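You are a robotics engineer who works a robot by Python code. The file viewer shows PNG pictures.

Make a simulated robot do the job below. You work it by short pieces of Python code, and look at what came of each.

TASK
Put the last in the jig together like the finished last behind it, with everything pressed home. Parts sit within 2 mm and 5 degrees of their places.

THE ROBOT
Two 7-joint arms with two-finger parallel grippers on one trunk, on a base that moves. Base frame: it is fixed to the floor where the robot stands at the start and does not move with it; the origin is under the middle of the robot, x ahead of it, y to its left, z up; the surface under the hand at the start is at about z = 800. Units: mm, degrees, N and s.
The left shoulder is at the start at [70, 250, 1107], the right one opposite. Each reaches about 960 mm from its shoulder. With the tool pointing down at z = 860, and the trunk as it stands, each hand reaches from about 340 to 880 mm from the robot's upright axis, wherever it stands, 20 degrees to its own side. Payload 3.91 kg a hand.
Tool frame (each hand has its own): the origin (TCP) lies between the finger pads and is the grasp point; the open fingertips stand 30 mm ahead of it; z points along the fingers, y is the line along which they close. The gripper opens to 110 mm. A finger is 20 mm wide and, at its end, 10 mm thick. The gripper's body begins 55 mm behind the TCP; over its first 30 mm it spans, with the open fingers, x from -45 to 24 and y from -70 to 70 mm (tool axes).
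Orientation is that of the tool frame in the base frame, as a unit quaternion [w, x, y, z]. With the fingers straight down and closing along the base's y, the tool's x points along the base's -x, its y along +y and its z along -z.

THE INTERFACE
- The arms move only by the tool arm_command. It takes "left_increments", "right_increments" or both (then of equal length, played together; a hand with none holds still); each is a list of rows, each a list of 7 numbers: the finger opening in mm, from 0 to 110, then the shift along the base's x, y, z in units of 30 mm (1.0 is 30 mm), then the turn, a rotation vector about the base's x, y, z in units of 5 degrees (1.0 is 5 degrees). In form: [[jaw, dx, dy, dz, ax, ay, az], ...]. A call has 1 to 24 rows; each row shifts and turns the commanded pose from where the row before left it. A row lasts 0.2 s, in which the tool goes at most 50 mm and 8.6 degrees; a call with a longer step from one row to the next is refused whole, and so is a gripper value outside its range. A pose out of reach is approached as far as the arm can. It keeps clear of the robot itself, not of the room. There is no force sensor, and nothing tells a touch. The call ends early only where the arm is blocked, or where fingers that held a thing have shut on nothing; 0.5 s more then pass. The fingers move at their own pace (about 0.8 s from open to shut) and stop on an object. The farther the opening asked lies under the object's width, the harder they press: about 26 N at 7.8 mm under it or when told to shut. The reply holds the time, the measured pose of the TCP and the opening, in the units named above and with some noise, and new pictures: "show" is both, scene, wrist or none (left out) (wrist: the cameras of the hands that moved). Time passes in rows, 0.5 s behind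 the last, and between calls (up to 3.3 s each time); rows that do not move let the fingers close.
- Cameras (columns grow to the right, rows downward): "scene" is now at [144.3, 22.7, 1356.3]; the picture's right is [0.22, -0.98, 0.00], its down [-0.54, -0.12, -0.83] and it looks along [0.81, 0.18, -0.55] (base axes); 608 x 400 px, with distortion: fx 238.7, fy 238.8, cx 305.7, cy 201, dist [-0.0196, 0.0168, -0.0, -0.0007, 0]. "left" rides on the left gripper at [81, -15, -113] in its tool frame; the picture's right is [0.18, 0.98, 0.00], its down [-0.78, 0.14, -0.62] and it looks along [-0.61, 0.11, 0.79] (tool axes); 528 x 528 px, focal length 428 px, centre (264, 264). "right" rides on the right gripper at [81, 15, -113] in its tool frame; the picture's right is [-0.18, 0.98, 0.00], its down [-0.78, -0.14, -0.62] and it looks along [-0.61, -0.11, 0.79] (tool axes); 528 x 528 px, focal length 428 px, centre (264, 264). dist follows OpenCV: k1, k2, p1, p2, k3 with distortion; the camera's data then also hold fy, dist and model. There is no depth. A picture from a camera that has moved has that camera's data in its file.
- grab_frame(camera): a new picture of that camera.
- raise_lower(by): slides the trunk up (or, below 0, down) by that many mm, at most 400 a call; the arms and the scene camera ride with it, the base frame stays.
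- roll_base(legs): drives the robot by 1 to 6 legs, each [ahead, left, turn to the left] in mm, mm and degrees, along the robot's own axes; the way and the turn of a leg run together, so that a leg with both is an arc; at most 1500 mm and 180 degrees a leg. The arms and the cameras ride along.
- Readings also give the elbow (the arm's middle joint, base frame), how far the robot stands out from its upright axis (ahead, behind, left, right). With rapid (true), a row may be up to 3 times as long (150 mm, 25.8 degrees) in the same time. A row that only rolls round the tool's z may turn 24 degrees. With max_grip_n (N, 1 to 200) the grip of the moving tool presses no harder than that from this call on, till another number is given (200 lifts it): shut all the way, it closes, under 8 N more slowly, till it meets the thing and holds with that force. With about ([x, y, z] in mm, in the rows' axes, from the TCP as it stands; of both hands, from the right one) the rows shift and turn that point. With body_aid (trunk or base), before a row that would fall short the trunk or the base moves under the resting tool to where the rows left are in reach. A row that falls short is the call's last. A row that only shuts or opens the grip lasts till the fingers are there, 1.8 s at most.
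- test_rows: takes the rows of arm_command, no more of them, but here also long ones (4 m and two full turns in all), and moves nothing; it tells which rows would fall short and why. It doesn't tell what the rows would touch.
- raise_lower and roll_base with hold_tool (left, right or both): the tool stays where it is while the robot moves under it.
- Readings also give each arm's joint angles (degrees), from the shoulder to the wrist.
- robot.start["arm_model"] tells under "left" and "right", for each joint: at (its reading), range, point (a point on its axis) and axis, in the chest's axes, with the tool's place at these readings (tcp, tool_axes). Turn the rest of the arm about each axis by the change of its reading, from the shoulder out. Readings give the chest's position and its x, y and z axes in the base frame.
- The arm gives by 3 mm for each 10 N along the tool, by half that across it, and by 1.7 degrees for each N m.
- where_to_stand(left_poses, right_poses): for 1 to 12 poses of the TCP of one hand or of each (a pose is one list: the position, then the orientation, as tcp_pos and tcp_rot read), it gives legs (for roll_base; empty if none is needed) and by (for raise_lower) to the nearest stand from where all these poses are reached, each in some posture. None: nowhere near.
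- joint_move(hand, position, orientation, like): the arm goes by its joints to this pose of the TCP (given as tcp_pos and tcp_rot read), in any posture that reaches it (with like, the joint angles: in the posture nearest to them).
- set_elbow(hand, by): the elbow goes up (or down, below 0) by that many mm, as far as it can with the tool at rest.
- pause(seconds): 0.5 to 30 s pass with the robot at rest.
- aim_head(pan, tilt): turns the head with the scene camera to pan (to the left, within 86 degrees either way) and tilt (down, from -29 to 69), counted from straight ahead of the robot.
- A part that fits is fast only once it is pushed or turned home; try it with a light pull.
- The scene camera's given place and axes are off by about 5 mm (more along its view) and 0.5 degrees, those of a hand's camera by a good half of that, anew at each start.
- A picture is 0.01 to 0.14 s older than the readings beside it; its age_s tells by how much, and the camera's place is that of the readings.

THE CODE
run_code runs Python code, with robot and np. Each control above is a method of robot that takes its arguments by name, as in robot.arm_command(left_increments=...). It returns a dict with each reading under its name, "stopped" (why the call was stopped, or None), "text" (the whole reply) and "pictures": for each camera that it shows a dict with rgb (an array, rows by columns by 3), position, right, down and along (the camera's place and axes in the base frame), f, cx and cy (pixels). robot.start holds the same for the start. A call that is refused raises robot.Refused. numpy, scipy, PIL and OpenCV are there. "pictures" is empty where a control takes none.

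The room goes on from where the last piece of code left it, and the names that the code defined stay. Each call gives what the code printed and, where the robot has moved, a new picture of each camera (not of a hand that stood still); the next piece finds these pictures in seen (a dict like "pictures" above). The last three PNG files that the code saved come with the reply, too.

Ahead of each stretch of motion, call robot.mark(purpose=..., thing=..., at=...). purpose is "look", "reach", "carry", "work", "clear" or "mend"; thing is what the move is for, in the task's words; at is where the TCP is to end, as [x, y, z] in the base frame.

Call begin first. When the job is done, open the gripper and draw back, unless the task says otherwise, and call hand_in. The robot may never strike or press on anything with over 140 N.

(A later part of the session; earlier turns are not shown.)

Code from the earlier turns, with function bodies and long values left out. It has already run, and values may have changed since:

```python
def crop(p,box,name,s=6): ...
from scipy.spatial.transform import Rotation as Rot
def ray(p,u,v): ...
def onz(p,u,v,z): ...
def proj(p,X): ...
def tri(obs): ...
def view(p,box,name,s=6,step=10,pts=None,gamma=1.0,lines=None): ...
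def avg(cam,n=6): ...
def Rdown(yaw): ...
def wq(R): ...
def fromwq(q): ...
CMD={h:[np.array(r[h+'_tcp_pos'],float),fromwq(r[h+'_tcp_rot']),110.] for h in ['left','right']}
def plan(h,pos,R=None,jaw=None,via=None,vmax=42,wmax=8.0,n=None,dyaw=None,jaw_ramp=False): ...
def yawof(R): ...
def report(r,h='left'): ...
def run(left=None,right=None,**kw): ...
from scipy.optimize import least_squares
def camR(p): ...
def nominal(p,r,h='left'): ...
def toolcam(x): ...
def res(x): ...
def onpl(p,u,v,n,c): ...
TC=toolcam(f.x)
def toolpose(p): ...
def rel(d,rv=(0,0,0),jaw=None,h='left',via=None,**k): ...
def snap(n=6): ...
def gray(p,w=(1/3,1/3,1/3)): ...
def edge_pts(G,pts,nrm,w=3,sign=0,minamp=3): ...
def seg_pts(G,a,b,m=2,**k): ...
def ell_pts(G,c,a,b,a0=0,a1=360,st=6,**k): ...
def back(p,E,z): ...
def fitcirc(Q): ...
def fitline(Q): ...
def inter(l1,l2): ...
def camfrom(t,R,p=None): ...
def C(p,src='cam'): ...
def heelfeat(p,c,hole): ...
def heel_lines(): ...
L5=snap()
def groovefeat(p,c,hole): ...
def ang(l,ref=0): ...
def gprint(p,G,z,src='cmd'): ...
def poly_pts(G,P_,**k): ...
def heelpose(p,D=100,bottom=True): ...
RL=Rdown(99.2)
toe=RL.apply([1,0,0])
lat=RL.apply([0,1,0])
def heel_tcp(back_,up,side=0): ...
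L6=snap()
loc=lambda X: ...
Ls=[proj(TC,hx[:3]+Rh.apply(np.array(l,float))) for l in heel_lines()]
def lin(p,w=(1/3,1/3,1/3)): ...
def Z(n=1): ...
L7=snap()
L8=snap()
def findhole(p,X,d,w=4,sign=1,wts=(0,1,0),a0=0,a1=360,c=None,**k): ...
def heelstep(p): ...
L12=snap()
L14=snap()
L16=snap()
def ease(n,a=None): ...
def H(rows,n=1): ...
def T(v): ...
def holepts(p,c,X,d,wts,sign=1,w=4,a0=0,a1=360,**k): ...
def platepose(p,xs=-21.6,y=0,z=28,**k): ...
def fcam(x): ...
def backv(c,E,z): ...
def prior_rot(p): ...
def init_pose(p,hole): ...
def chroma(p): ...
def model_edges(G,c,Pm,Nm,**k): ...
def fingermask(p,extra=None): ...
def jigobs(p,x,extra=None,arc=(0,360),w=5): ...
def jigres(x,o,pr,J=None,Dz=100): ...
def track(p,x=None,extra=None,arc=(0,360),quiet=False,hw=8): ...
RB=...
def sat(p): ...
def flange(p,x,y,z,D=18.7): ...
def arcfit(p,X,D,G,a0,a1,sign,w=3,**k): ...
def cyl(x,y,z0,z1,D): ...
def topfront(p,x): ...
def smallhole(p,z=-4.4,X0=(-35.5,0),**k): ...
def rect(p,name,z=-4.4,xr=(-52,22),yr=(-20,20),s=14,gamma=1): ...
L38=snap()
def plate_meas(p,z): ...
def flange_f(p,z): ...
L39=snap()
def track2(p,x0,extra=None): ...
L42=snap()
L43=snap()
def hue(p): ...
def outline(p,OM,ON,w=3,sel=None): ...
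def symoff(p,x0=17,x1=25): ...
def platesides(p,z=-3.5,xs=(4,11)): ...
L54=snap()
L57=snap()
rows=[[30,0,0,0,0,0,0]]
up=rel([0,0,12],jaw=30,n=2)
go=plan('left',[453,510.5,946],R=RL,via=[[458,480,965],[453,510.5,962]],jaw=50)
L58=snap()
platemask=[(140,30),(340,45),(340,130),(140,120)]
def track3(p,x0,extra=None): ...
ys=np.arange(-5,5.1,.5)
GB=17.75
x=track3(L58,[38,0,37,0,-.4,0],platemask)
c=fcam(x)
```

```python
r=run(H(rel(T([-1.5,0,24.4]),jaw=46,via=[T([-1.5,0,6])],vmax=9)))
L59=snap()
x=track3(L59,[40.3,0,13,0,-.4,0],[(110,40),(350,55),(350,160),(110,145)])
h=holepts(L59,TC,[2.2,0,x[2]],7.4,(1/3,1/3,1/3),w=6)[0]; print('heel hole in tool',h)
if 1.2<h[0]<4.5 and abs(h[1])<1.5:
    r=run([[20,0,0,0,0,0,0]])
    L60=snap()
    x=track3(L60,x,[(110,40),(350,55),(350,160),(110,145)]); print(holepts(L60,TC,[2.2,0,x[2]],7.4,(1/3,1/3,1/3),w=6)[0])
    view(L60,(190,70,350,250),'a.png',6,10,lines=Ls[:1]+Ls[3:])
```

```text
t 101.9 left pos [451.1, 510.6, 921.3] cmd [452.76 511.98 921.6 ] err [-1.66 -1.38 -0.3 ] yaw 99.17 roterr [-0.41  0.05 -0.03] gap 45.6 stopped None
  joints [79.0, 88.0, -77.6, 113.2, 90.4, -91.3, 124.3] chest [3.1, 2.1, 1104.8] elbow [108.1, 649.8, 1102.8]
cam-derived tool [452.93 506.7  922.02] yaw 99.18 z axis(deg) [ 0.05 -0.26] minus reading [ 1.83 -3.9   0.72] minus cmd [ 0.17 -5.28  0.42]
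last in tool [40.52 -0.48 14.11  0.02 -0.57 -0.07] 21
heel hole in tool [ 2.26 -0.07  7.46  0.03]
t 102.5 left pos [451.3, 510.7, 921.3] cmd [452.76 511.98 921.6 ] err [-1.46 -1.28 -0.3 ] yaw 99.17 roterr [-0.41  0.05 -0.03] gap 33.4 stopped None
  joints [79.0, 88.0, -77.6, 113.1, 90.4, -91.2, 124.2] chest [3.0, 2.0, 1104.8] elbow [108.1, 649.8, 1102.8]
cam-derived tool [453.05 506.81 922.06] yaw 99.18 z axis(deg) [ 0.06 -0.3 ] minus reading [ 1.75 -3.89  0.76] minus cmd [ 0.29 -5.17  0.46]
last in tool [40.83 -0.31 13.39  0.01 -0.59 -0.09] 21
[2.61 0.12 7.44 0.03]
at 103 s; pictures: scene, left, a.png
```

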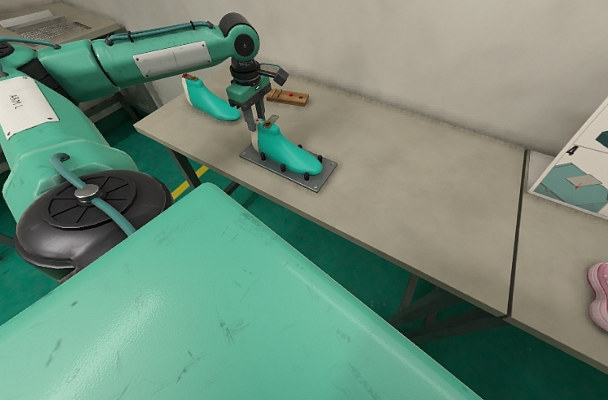

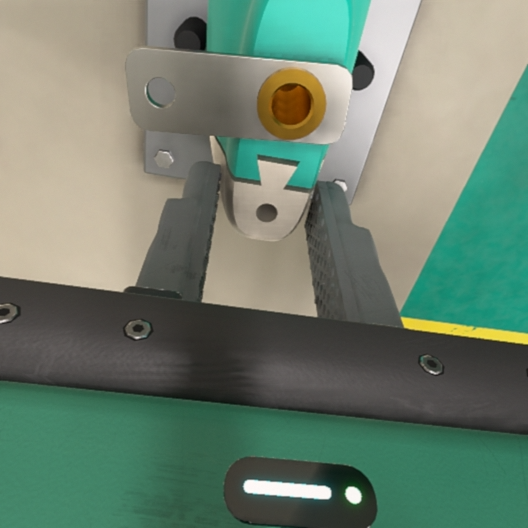

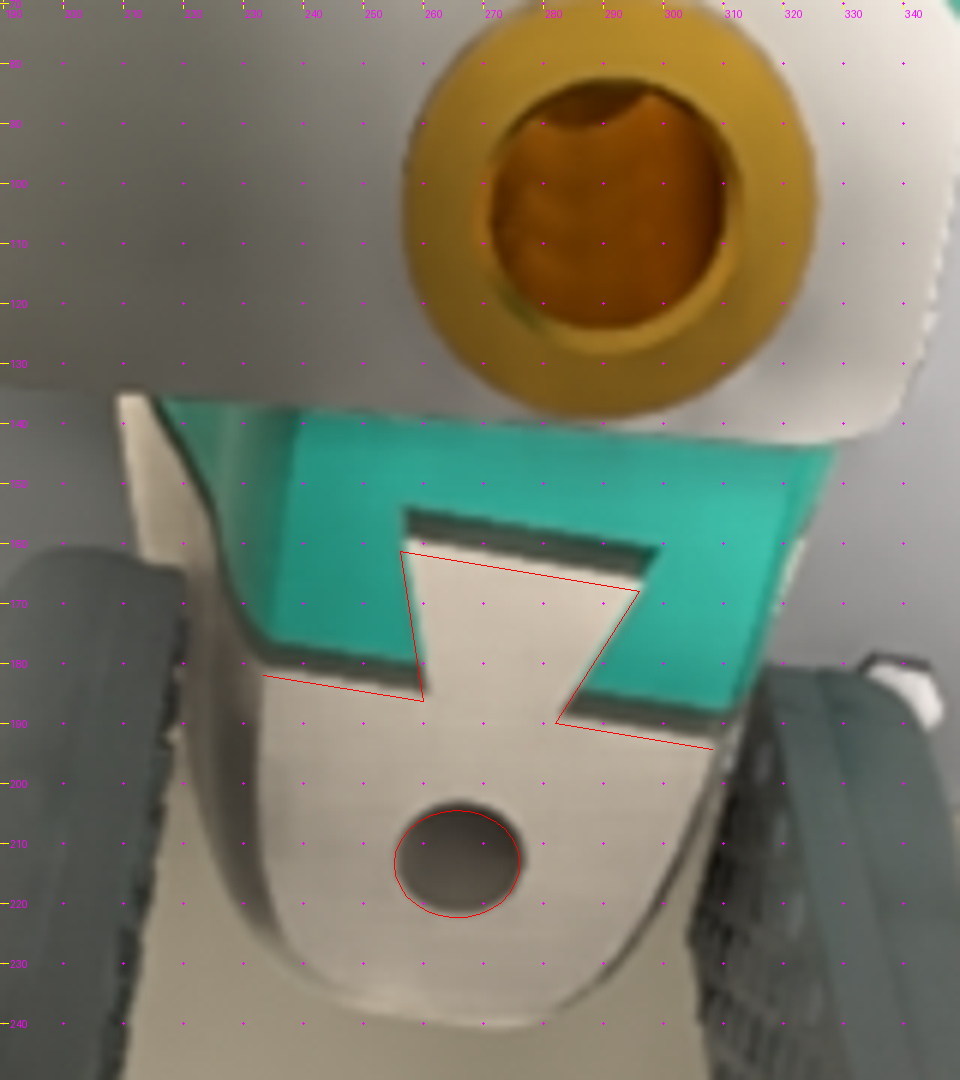

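```python
PM=[(110,20),(350,35),(350,160),(110,145)]
a=rel(T([1.1,0,-1]),T([0,-0.75,0]),n=3)
r=run(a+[[20,0,0,4/30,0,0,0]]*3)
L61=snap()
x=track3(L61,[39.5,0,26,0,.3,0],PM); print(holepts(L61,TC,[2.6,0,13.4],7.4,(1/3,1/3,1/3),w=6)[0])
view(L61,(190,70,350,250),'a.png',5,10)
```

```text
t 104.0 left pos [450.8, 509.0, 934.1] cmd [452.94 510.89 934.6 ] err [-2.14 -1.89 -0.5 ] yaw 99.24 roterr [-0.12  0.25  0.05] gap 33.4 stopped None
  joints [79.8, 87.5, -76.5, 113.5, 90.4, -93.5, 125.2] chest [3.4, 2.1, 1104.8] elbow [107.2, 649.0, 1103.4]
cam-derived tool [452.19 503.82 932.56] yaw 99.24 z axis(deg) [-0.18  0.69] minus reading [ 1.39 -5.18 -1.54] minus cmd [-0.74 -7.08 -2.04]
last in tool [39.15 -0.4  23.27  0.13  0.45  0.02] 21
[2.47 0.13 7.42 0.03]
at 104 s; pictures: scene, left, a.png
```

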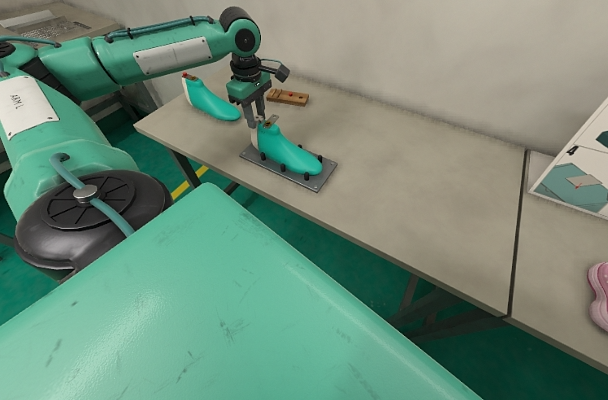

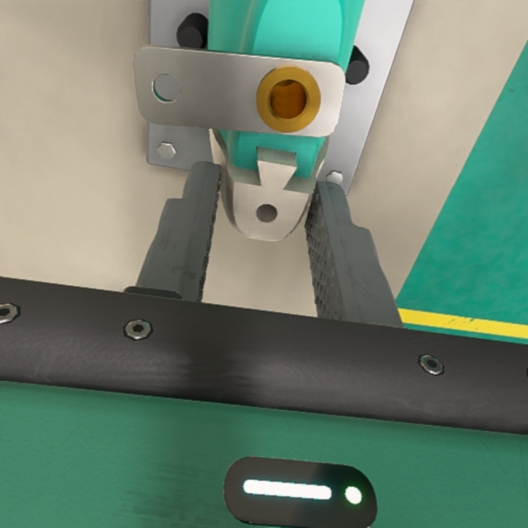

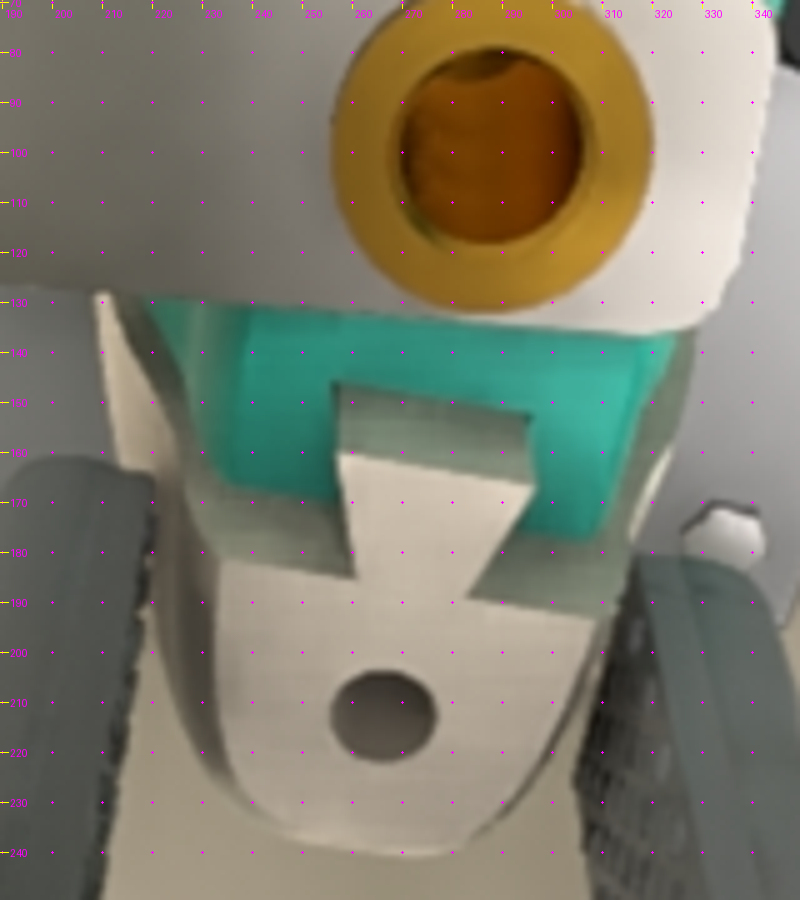

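```python
r=run(H(rel(np.array([0,0,62.])-toe*1.2-lat*0.2,via=[[0,0,58]],vmax=9)))
L62=snap()
PM2=[(150,10),(335,25),(335,200),(205,200),(205,85),(150,85)]
x=track3(L62,[40,0,86,0,.3,0],PM2); print(holepts(L62,TC,[2.6,0,13.4],7.4,(1/3,1/3,1/3),w=6)[0])
view(L62,(235,65,315,130),'a.png',14,5)
```

```text
t 106.1 left pos [451.2, 511.0, 996.4] cmd [452.94 512.11 996.6 ] err [-1.74 -1.11 -0.2 ] yaw 99.24 roterr [-0.21  0.33  0.05] gap 33.4 stopped None
  joints [84.0, 86.3, -70.8, 111.9, 94.1, -102.8, 125.1] chest [3.2, 2.1, 1104.8] elbow [116.0, 649.2, 1109.2]
cam-derived tool [452.42 508.44 997.53] yaw 99.27 z axis(deg) [-0.36  0.6 ] minus reading [ 1.22 -2.56  1.13] minus cmd [-0.52 -3.67  0.93]
last in tool [42.48 -0.61 87.47  0.27  0.38  0.04] 21
[2.12 0.11 7.33 0.04]
at 106 s; pictures: scene, left, a.png
```

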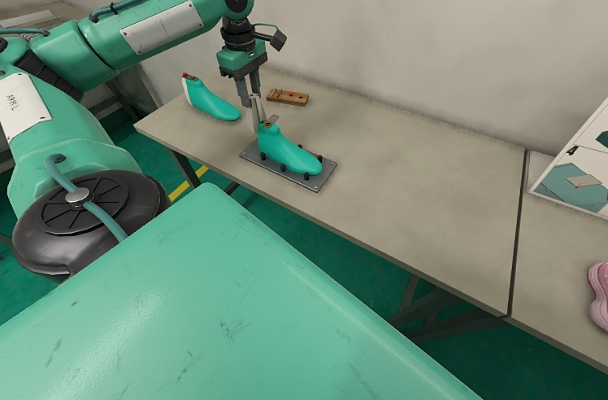

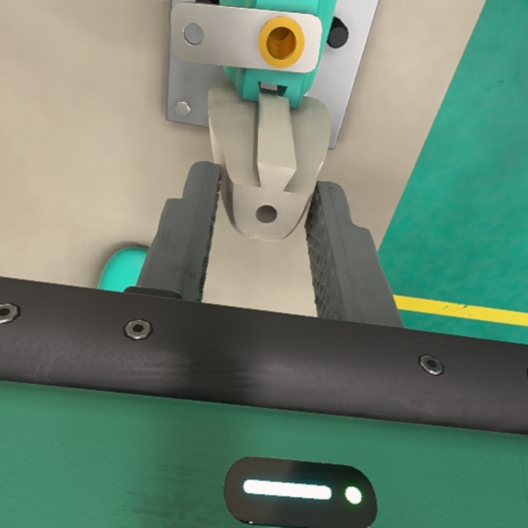

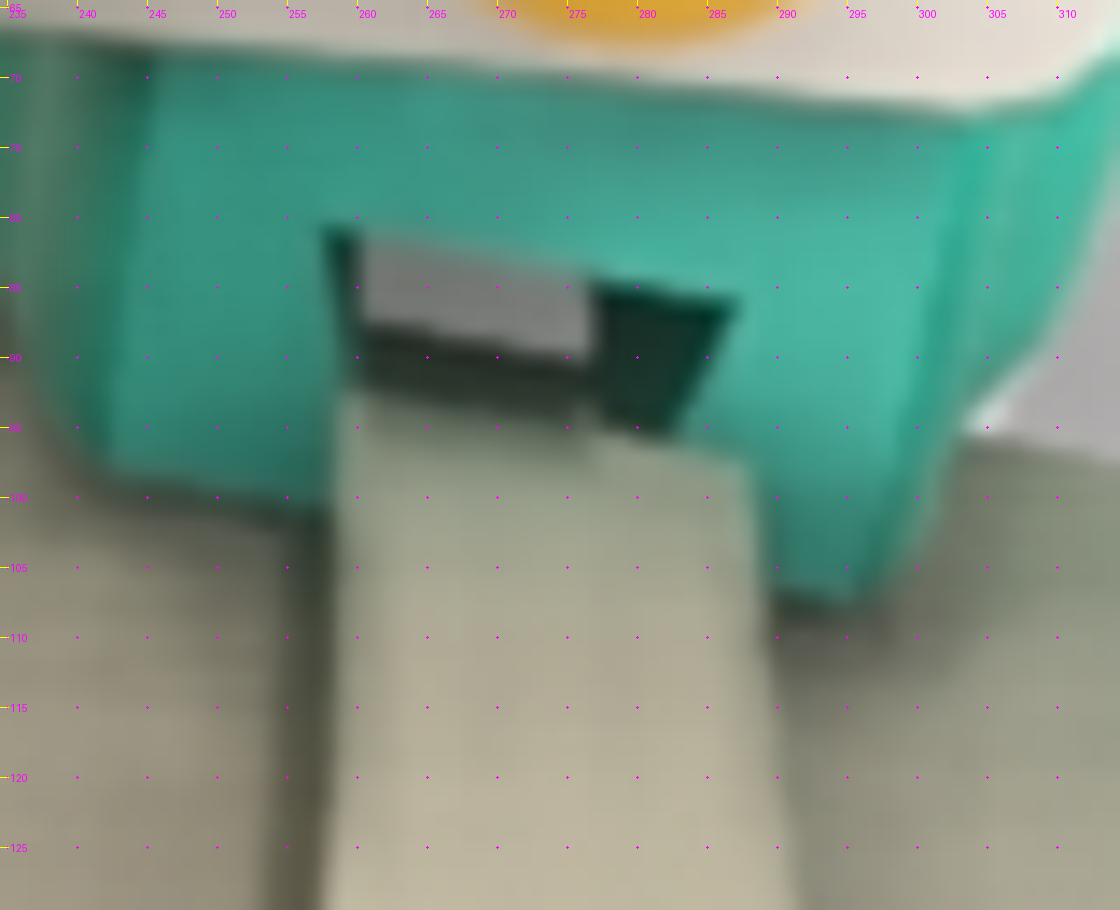

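```python
def tolast(x,P_): return Rot.from_rotvec(np.radians(x[3:6])).inv().apply(np.array(P_)-x[:3])
tb=(onz(TC,258.5,92,79.4)+onz(TC,288,97.3,79.4))/2; tb0=(onz(TC,258.5,95.3,78.8)+onz(TC,287.6,100.7,78.8))/2
gc=backv(fcam(x),np.array([[257.2,80.5],[287.5,86]]),0)
print(tb,tb0,'now',tolast(x,tb),'groove corners',gc,'then',tolast(L7['x'],tb0),tolast(L8['x'],tb0))
q=tolast(x,tb); dx=(-17.75-0.5)-q[0]; dy=gc[:,1].mean()-q[1]; print(dx,dy)
dR=Rot.from_rotvec(np.radians(T([0,-0.7,0]))); arm=T(tb)
mv=toe*(dx-0.8)+lat*dy*0.8+[0,0,-5]+arm-dR.apply(arm)
r=run(H(rel(mv,T([0,-0.7,0]),n=5)))
L63=snap()
x=track3(L63,x+[-1.5,0.3,-5,0,.7,0],PM2); print(tolast(x,tb))
view(L63,(235,65,315,130),'a.png',14,5)
```

```text
[22.33  0.   79.4 ] [21.1   0.14 78.8 ] now [-20.1    0.59  -8.2 ] groove corners [[-17.78  -6.96   0.  ]
 [-17.69   6.77   0.  ]] then [-18.43  -0.41  -0.15] [-17.24   0.65  10.12]
1.8496062393703276 -0.6810084135721766
t 107.6 left pos [451.7, 507.5, 991.6] cmd [453.8  510.2  991.85] err [-2.1  -2.7  -0.25] yaw 99.08 roterr [-0.24  0.11 -0.11] gap 33.4 stopped None
  joints [83.5, 85.9, -71.1, 112.2, 93.3, -102.4, 125.6] chest [3.2, 2.1, 1104.8] elbow [118.8, 644.8, 1107.7]
cam-derived tool [454.63 504.24 993.05] yaw 99.16 z axis(deg) [-0.43  1.19] minus reading [ 2.93 -3.26  1.45] minus cmd [ 0.83 -5.96  1.19]
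last in tool [40.37  1.34 82.18  0.15  1.   -0.03] 21
[-17.99  -1.35  -3.09]
at 108 s; pictures: scene, left, a.png
```

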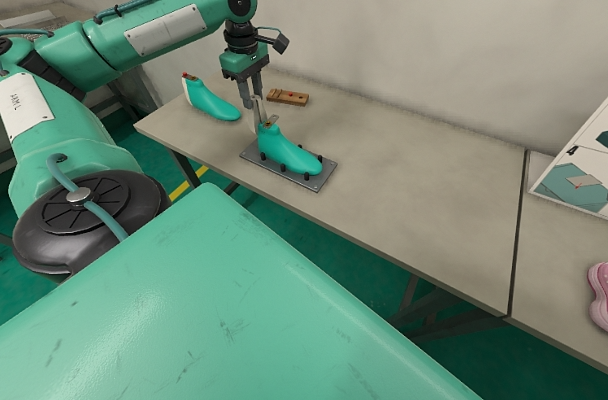

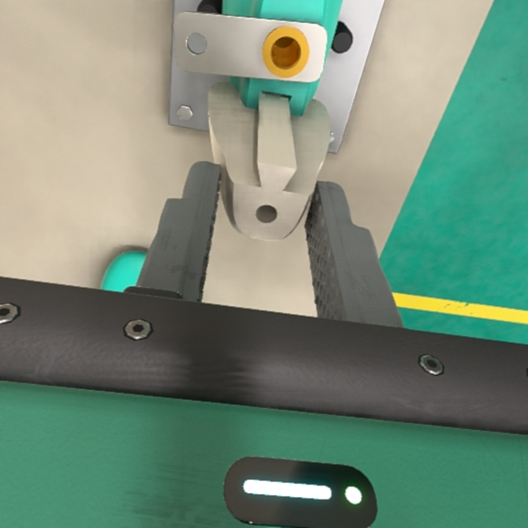

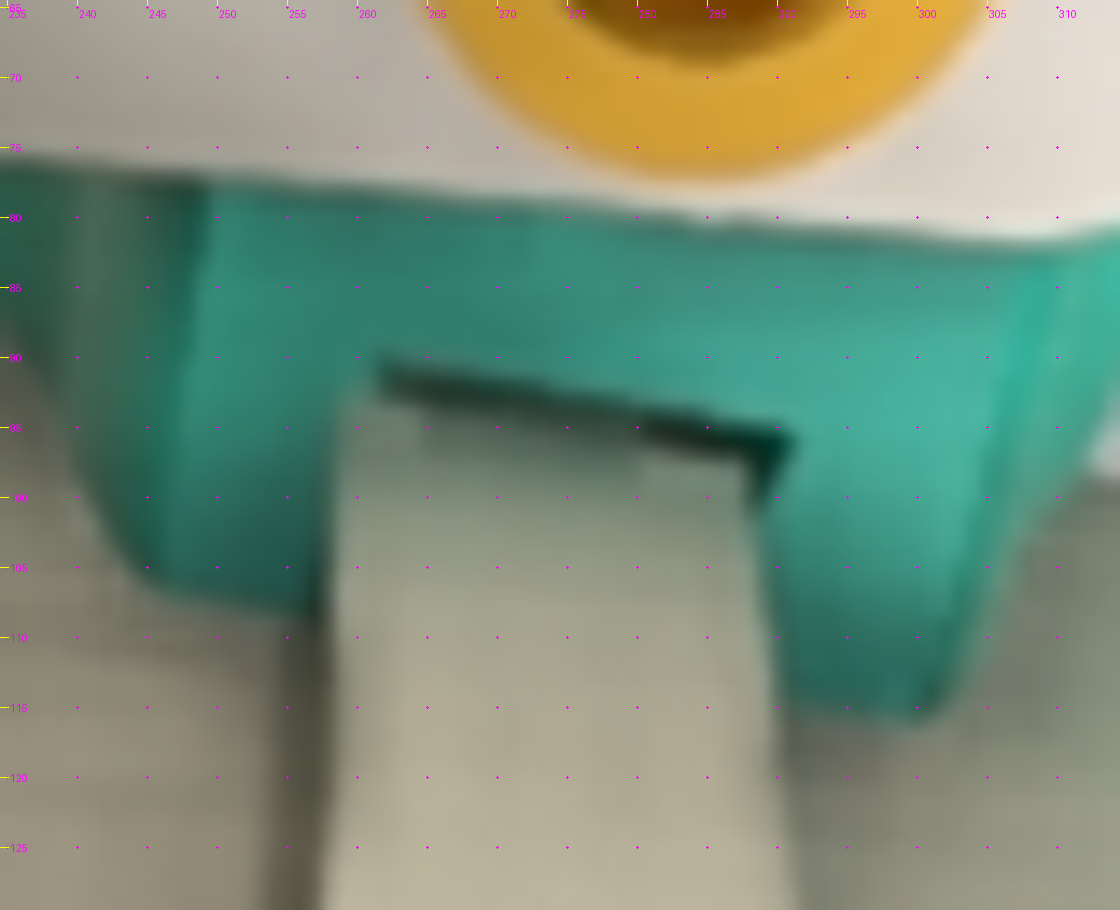

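```python
d=(lat*1.0+[0,0,-1.2])/30/4
r=run([[20,*d,0,0,0]]*4)
L64=snap()
x=track3(L64,x+[0,-1,-1,0,0,0],PM2); print(tolast(x,tb))
view(L64,(235,65,315,130),'a.png',14,5)
```

```text
t 108.7 left pos [450.6, 508.8, 990.0] cmd [452.82 510.04 990.65] err [-2.22 -1.24 -0.65] yaw 99.08 roterr [-0.24  0.11 -0.11] gap 33.4 stopped None
  joints [83.3, 86.3, -71.1, 112.6, 93.3, -102.2, 125.6] chest [3.2, 2.1, 1104.8] elbow [114.3, 649.2, 1106.6]
cam-derived tool [453.6  505.86 990.27] yaw 99.10 z axis(deg) [-0.27  1.19] minus reading [ 3.   -2.94  0.27] minus cmd [ 0.79 -4.18 -0.38]
last in tool [40.37 -0.34 80.87  0.08  0.98  0.01] 21
[-18.02   0.34  -1.78]
at 109 s; pictures: scene, a.png
```

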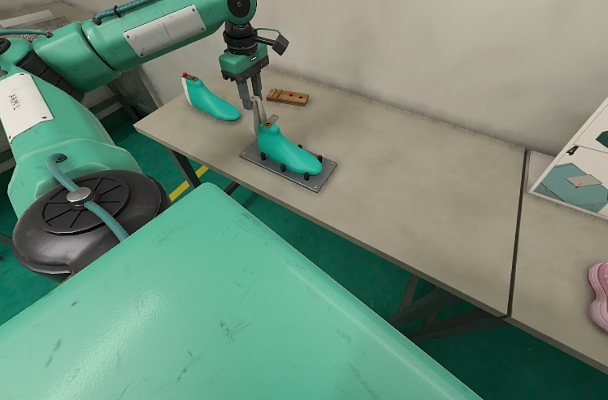

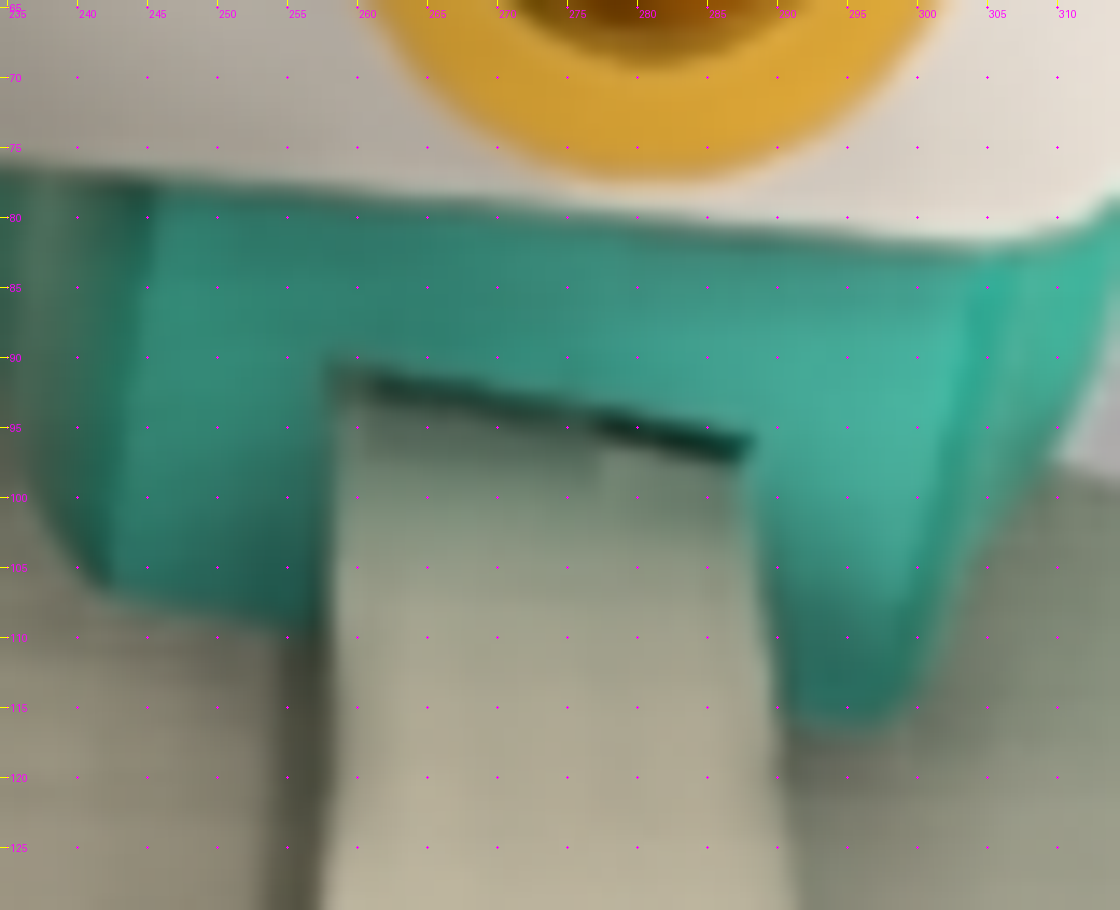

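```python
robot.mark(purpose="work",thing="heel of the last",at=[453,510,922])
d=(-lat*0.15+[0,0,-7])/30/4
r=run([[20,*d,0,0,0]]*4)
L65=snap()
x=track3(L65,x+[0,0,-7,0,0,0],PM2); q=tolast(x,tb); print(q)
view(L65,(235,65,315,130),'a.png',10,5)
if q[2]>4:
    r=run(H(rel([0,0,-56],vmax=8)))
    L66=snap()
    x=track3(L66,[39,0,18,0,1,0],PM); print(holepts(L66,TC,[2.2,0,13.4],7.4,(1/3,1/3,1/3),w=6)[0])
    view(L66,(222,140,322,230),'b.png',10,10)
```

```text
t 109.8 left pos [450.4, 507.3, 983.8] cmd [452.96 510.06 983.65] err [-2.56 -2.76  0.15] yaw 99.24 roterr [-0.17  0.19  0.05] gap 33.4 stopped None
  joints [82.7, 86.4, -71.5, 112.8, 92.9, -101.3, 125.7] chest [3.2, 2.1, 1104.8] elbow [117.4, 646.7, 1108.6]
cam-derived tool [452.41 505.79 984.87] yaw 99.28 z axis(deg) [-0.31  1.25] minus reading [ 2.01 -1.51  1.07] minus cmd [-0.56 -4.27  1.21]
last in tool [39.84 -0.36 75.07  0.13  1.06  0.04] 21
[-17.59   0.38   4.01]
t 111.9 left pos [449.7, 507.8, 926.6] cmd [452.96 510.06 927.65] err [-3.26 -2.26 -1.05] yaw 99.17 roterr [-0.33  0.18 -0.03] gap 33.4 stopped None
  joints [77.0, 87.3, -74.6, 113.8, 89.4, -93.2, 125.6] chest [3.2, 2.2, 1104.8] elbow [108.1, 649.4, 1104.0]
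cam-derived tool [453.11 503.26 927.44] yaw 99.27 z axis(deg) [-0.31  1.23] minus reading [ 3.41 -4.54  0.84] minus cmd [ 0.15 -6.81 -0.21]
last in tool [38.48 -0.03 18.61  0.14  0.98  0.04] 21
[2.26 0.13 7.37 0.03]
at 112 s; pictures: scene, left, a.png, b.png
```

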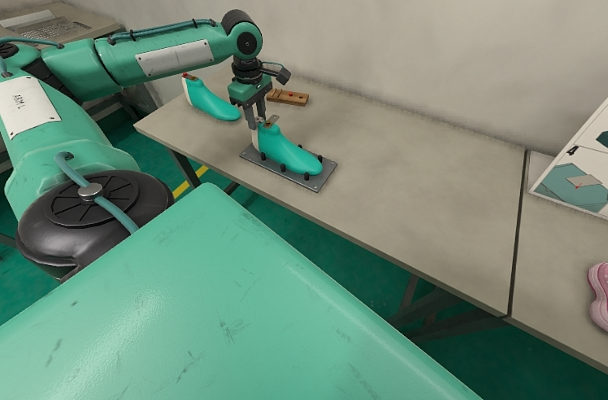

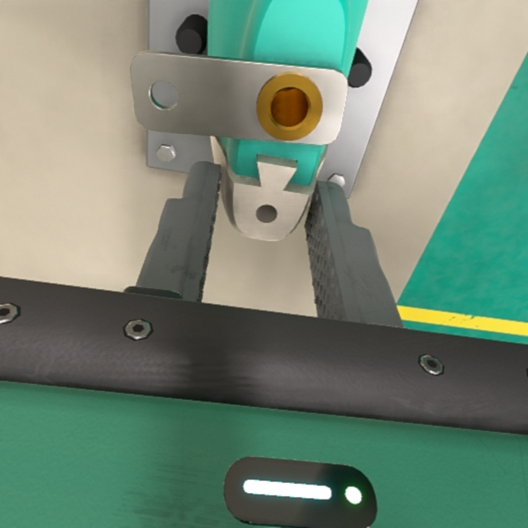

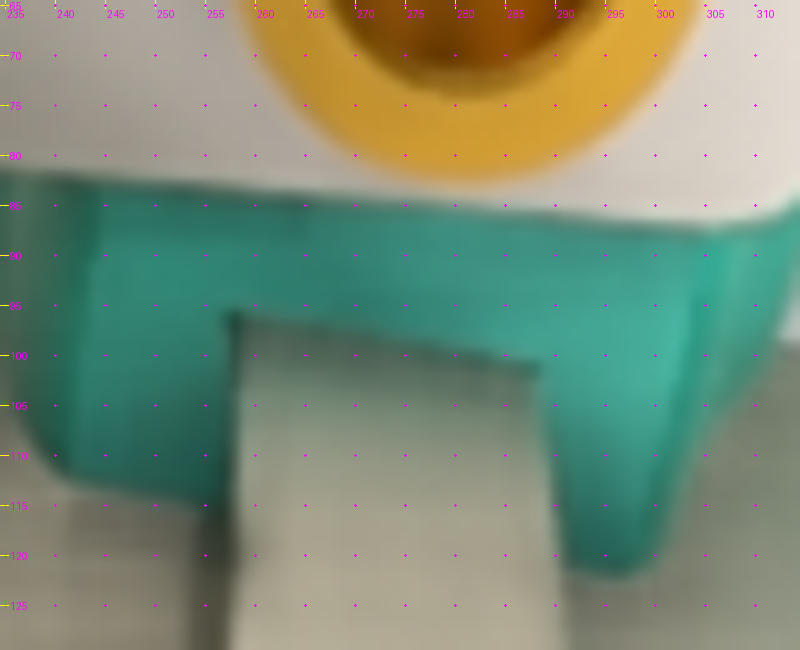

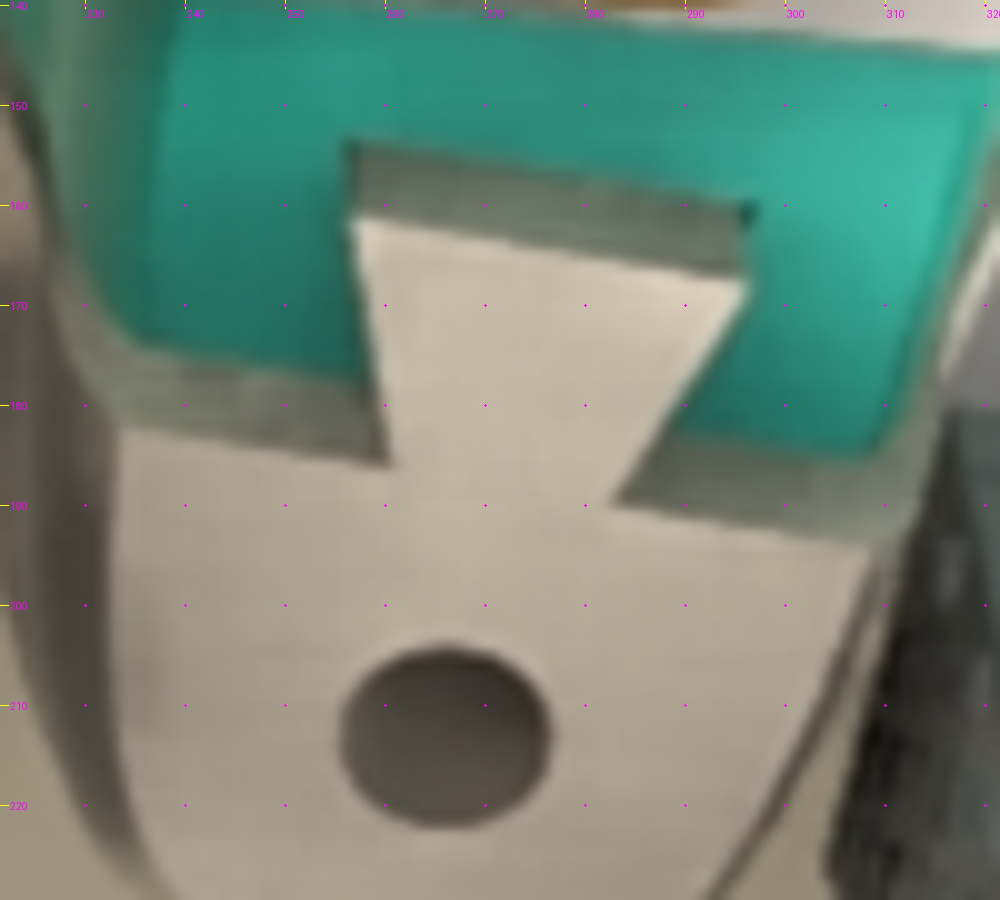

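```python
def heelrel(p):
    hs=holepts(p,TC,[2.3,0,13.2],7.4,(1/3,1/3,1/3),w=5)[0]
    X=np.array([38.5,0,7.4])
    for w in (8,3):
        t=np.radians(np.arange(0,360,4)); U=np.c_[np.cos(t),np.sin(t),0*t]
        fl=fitcirc(backv(TC,model_edges(lin(p,(0,0,1)),TC,X+U*9.6,U,w=w,sign=1),7.4)); X[:2]=fl[:2]
    print('heel hole',hs,'flange',fl,'diff',fl[:2]-hs[:2])
r=run(H(rel(-toe*0.4+[0,0,-14],n=7),2))
L67=snap(); x=track3(L67,[38.5,0,13.3,0,1,0],PM); heelrel(L60); heelrel(L67)
view(L67,(222,140,322,230),'b.png',10,10)
```

```text
t 113.8 left pos [450.2, 507.9, 921.6] cmd [452.9  510.46 913.65] err [-2.7  -2.56  7.95] yaw 99.33 roterr [-0.55 -0.08  0.13] gap 33.4 stopped None
  joints [76.3, 87.4, -74.8, 113.5, 89.1, -92.1, 125.3] chest [2.9, -0.1, 1106.3] elbow [108.1, 649.4, 1104.0]
cam-derived tool [452.49 504.85 921.41] yaw 99.28 z axis(deg) [-0.06  1.07] minus reading [ 2.29 -3.05 -0.19] minus cmd [-0.41 -5.61  7.76]
last in tool [38.48 -0.41 12.89 -0.09  0.75  0.1 ] 21
heel hole [2.72 0.1  7.43 0.03] flange [41.1  -0.16 19.56  0.14] diff [38.39 -0.26]
heel hole [2.55 0.11 7.39 0.03] flange [38.65 -0.51 19.62  0.16] diff [36.1  -0.62]
at 114 s; pictures: scene, left, b.png
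```

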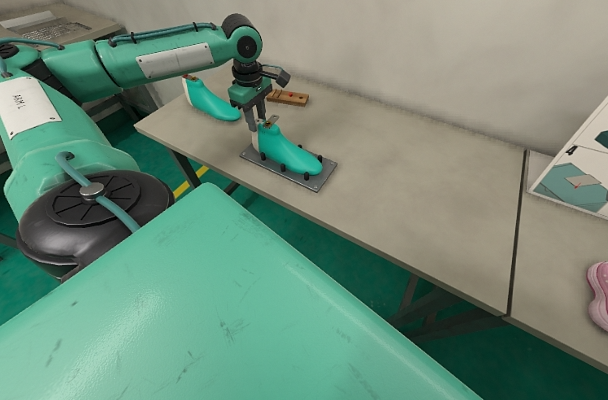

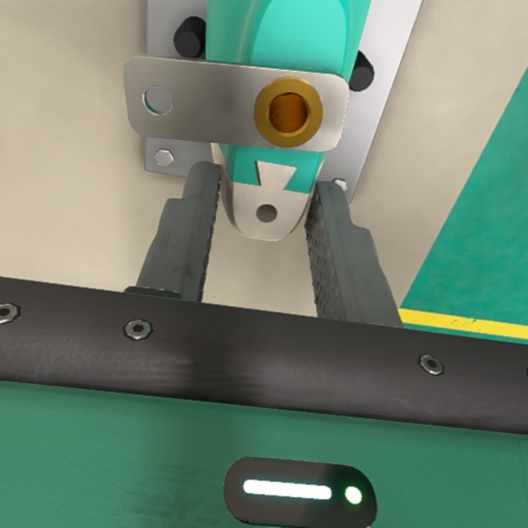

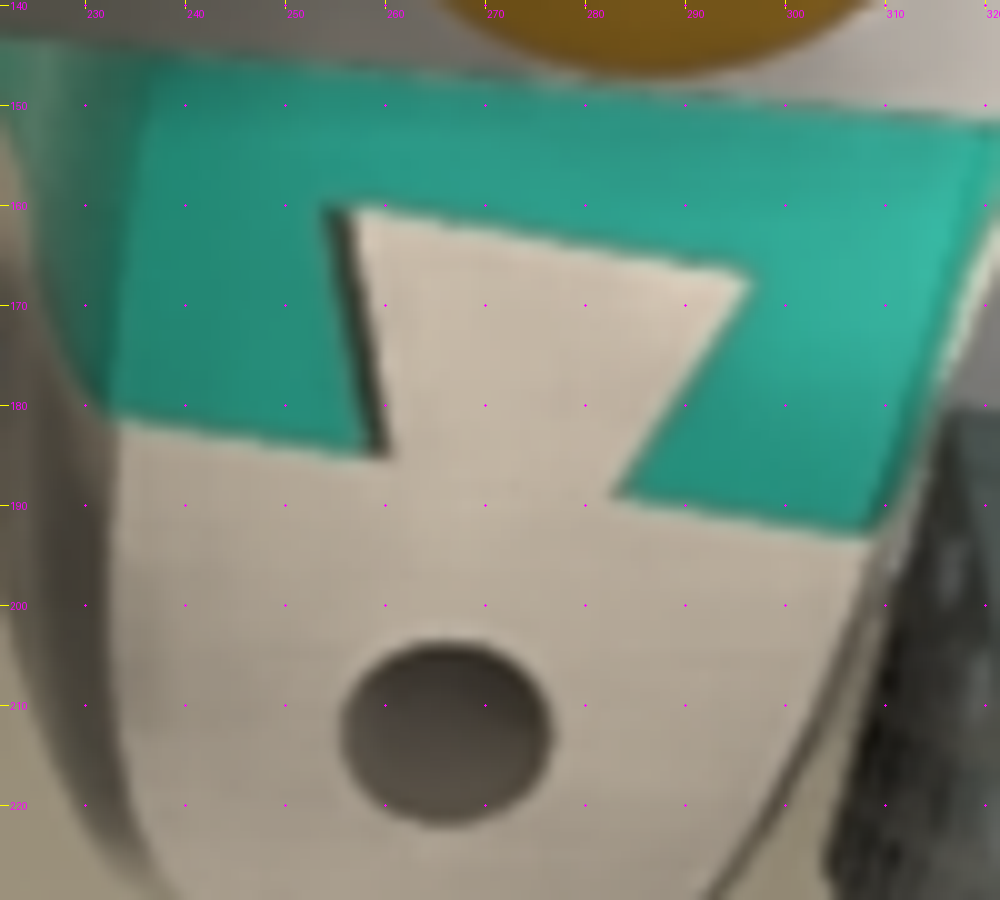

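```python
r=run(H(rel(-toe*0.4-lat*1.6+[0,0,-9.5],n=5),2))
L68=snap(); x=track3(L68,[38.5,0,13,0,1,0],PM); heelrel(L68)
r=run(H(rel(toe*0.2+lat*1.2+[0,0,18.5],n=7)))
L69=snap(); x=track3(L69,[38.5,0,13,0,1,0],PM); heelrel(L69)
view(np.concatenate([p['rgb'][140:230,222:322] for p in (L68,L69)],1),(0,0,200,90),'a.png',8,10)
```

```text
t 115.3 left pos [451.2, 506.9, 921.6] cmd [454.42 511.11 904.15] err [-3.22 -4.21 17.45] yaw 99.17 roterr [-0.46 -0.15 -0.03] gap 33.5 stopped None
  joints [75.9, 87.2, -74.7, 113.0, 89.2, -91.7, 125.0] chest [0.8, -1.9, 1106.4] elbow [109.3, 649.9, 1101.9]
cam-derived tool [453.29 504.85 921.8 ] yaw 99.33 z axis(deg) [0.13 0.83] minus reading [ 2.09 -2.05  0.2 ] minus cmd [-1.12 -6.26 17.65]
last in tool [38.8  -0.1  12.67 -0.21  0.64  0.08] 21
heel hole [2.65 0.02 7.43 0.04] flange [38.85 -0.21 19.57  0.19] diff [36.2  -0.23]
t 117.2 left pos [451.4, 508.8, 922.1] cmd [453.26 510.72 922.65] err [-1.86 -1.92 -0.55] yaw 99.17 roterr [-0.3  -0.14 -0.03] gap 33.6 stopped None
  joints [75.9, 87.4, -74.3, 113.6, 89.0, -92.3, 125.3] chest [5.1, 0.6, 1106.8] elbow [107.1, 647.8, 1104.5]
cam-derived tool [454.05 506.9  922.47] yaw 99.16 z axis(deg) [-0.11  1.17] minus reading [ 2.65 -1.9   0.37] minus cmd [ 0.79 -3.82 -0.18]
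last in tool [40.11  0.53 12.74 -0.12  0.91  0.02] 21
heel hole [2.22 0.07 7.4  0.03] flange [40.05  0.17 19.55  0.15] diff [37.83  0.1 ]
at 117 s; pictures: scene, a.png
```

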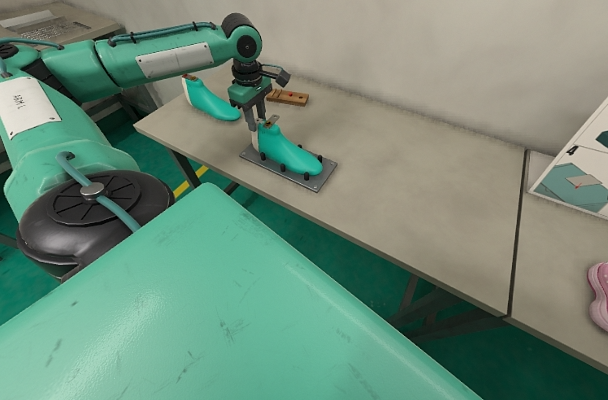

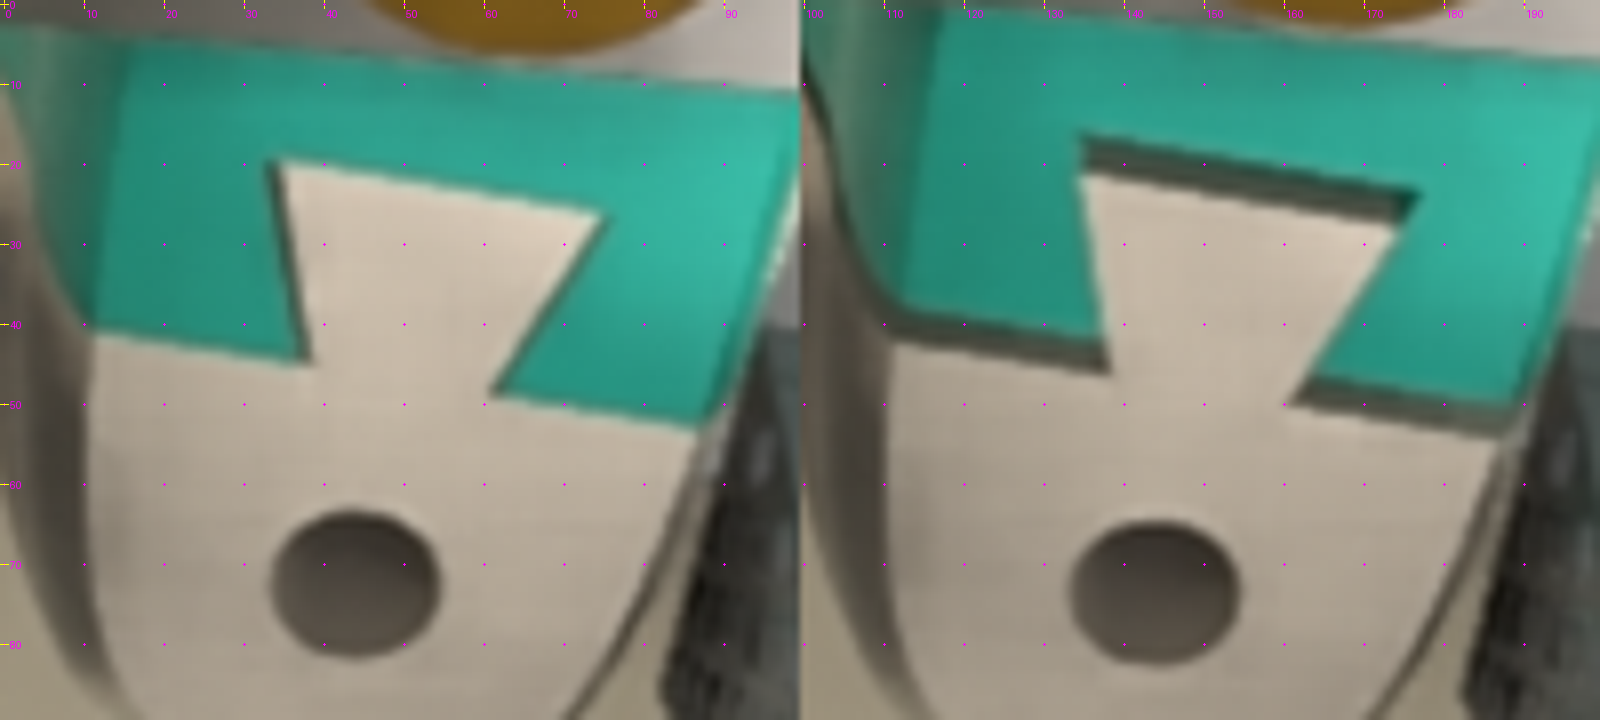

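```python
def flange_n(p,z=-5.8):
    c=fcam(p['x']); X=np.array([0,0,z],float)
    for w in (6,2):
        t=np.radians(np.arange(152,209,2)); U=np.c_[np.cos(t),np.sin(t),0*t]
        E=model_edges(lin(p,(0,0,1)),c,X+U*9.55,U,w=w,sign=1,minamp=.5); Q=backv(c,E,z)
        X[:2]=least_squares(lambda c_:np.linalg.norm(Q[:,:2]-c_,axis=1)-9.55,X[:2],loss='soft_l1',f_scale=.1).x
    return X[:2]
def pegs(p):
    c=fcam(p['x']); out=[]
    for X,a0,a1 in (([-8.5,-38.8,79],150,250),([-8.5,38.8,79],110,200)):
        X=np.array(X,float)
        for w in (6,2):
            t=np.radians(np.arange(a0,a1,4)); U=np.c_[np.cos(t),np.sin(t),0*t]
            Q=backv(c,model_edges(lin(p,(1,0,0)),c,X+U*7,U,w=w,sign=1,minamp=1),79)
            X[:2]=least_squares(lambda c_:np.linalg.norm(Q[:,:2]-c_,axis=1)-7,X[:2],loss='soft_l1',f_scale=.1).x
        out.append(X[:2])
    return np.mean(out,0)
for nm in ['L38','L39','L40','L41','L42','L43','L44','L45','L48','L49','L50','L51','L54','L55']:
    p=globals()[nm]; so=symoff(p)
    print(nm,'z %.2f'%p['x'][2],'flange',flange_n(p)-[0,so[0]],'pegs',pegs(p)-[0,so[0]])
for nm in ['L6','L7','L8','L9','L10','L11','L12','L13','L14','L15','L16']:
    p=globals()[nm]; print(nm,p['x'],'pegs',pegs(p))
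view(np.concatenate([np.clip(128+3*(a['rgb']-b['rgb']),0,255)[0:250,120:400] for a,b in ((L68,L67),(L69,L68))],1),(0,0,560,250),'a.png',3,40)
view(np.concatenate([np.clip(128+3*(a['rgb']-b['rgb']),0,255)[60:290,140:350] for a,b in ((L39,L38),(L43,L42))],1),(0,0,420,230),'b.png',4,30)
```

```text
L38 z 34.81 flange [-0.74  0.2 ] pegs [-6.86 -1.01]
L39 z 34.70 flange [-0.38  0.12] pegs [-6.98 -0.82]
L40 z 36.64 flange [-1.74 -0.08] pegs [-5.66 -0.47]
L41 z 44.37 flange [-0.92 -0.03] pegs [-5.61 -0.48]
L42 z 37.60 flange [0.12 0.11] pegs [-5.53 -0.31]
L43 z 37.68 flange [ 0.05 -0.03] pegs [-5.57 -0.55]
L44 z 33.19 flange [0.11 0.03] pegs [-5.32 -0.3 ]
L45 z 36.95 flange [-0.81  0.24] pegs [-5.63 -0.02]
L48 z 38.30 flange [-2.36  0.15] pegs [-5.85 -0.78]
L49 z 34.96 flange [0.1  0.18] pegs [-6.01 -0.68]
L50 z 34.94 flange [0.1  0.16] pegs [-5.93 -0.45]
L51 z 35.00 flange [0.08 0.18] pegs [-5.98 -0.82]
L54 z 34.13 flange [0.11 0.14] pegs [-5.21 -0.55]
L55 z 32.21 flange [0.09 0.04] pegs [-5.04 -0.13]
L6 [40.5   1.29 82.02 -0.42 -0.06  0.32] pegs [-7.38 -0.54]
L7 [39.52  0.69 78.99 -0.49 -0.14  0.45] pegs [-7.32 -0.5 ]
L8 [38.35 -0.41 68.7  -0.17 -0.04  0.42] pegs [-7.42 -0.68]
L9 [39.04  0.59 27.03 -0.18  0.01  0.37] pegs [-7.45 -0.5 ]
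L10 [38.56  0.05 13.27 -0.48 -0.01  0.42] pegs [-7.37 -0.53]
L11 [38.75  0.65 17.25 -0.35 -0.05  0.43] pegs [-7.4  -0.53]
L12 [39.33 -0.44 12.9   0.01 -0.01  0.38] pegs [-7.58 -0.67]
L13 [38.9  -0.32 12.83  0.   -0.35  0.41] pegs [-8.32 -0.67]
L14 [39.58 -0.14 13.01  0.11 -0.32  0.37] pegs [-8.39 -0.65]
L15 [39.44 -0.25 12.85 -0.   -0.14  0.42] pegs [-8.34 -0.67]
L16 [41.55  0.78 56.92  0.02 -0.54  0.49] pegs [-8.06 -0.73]
at 117 s; pictures: a.png, b.png
```

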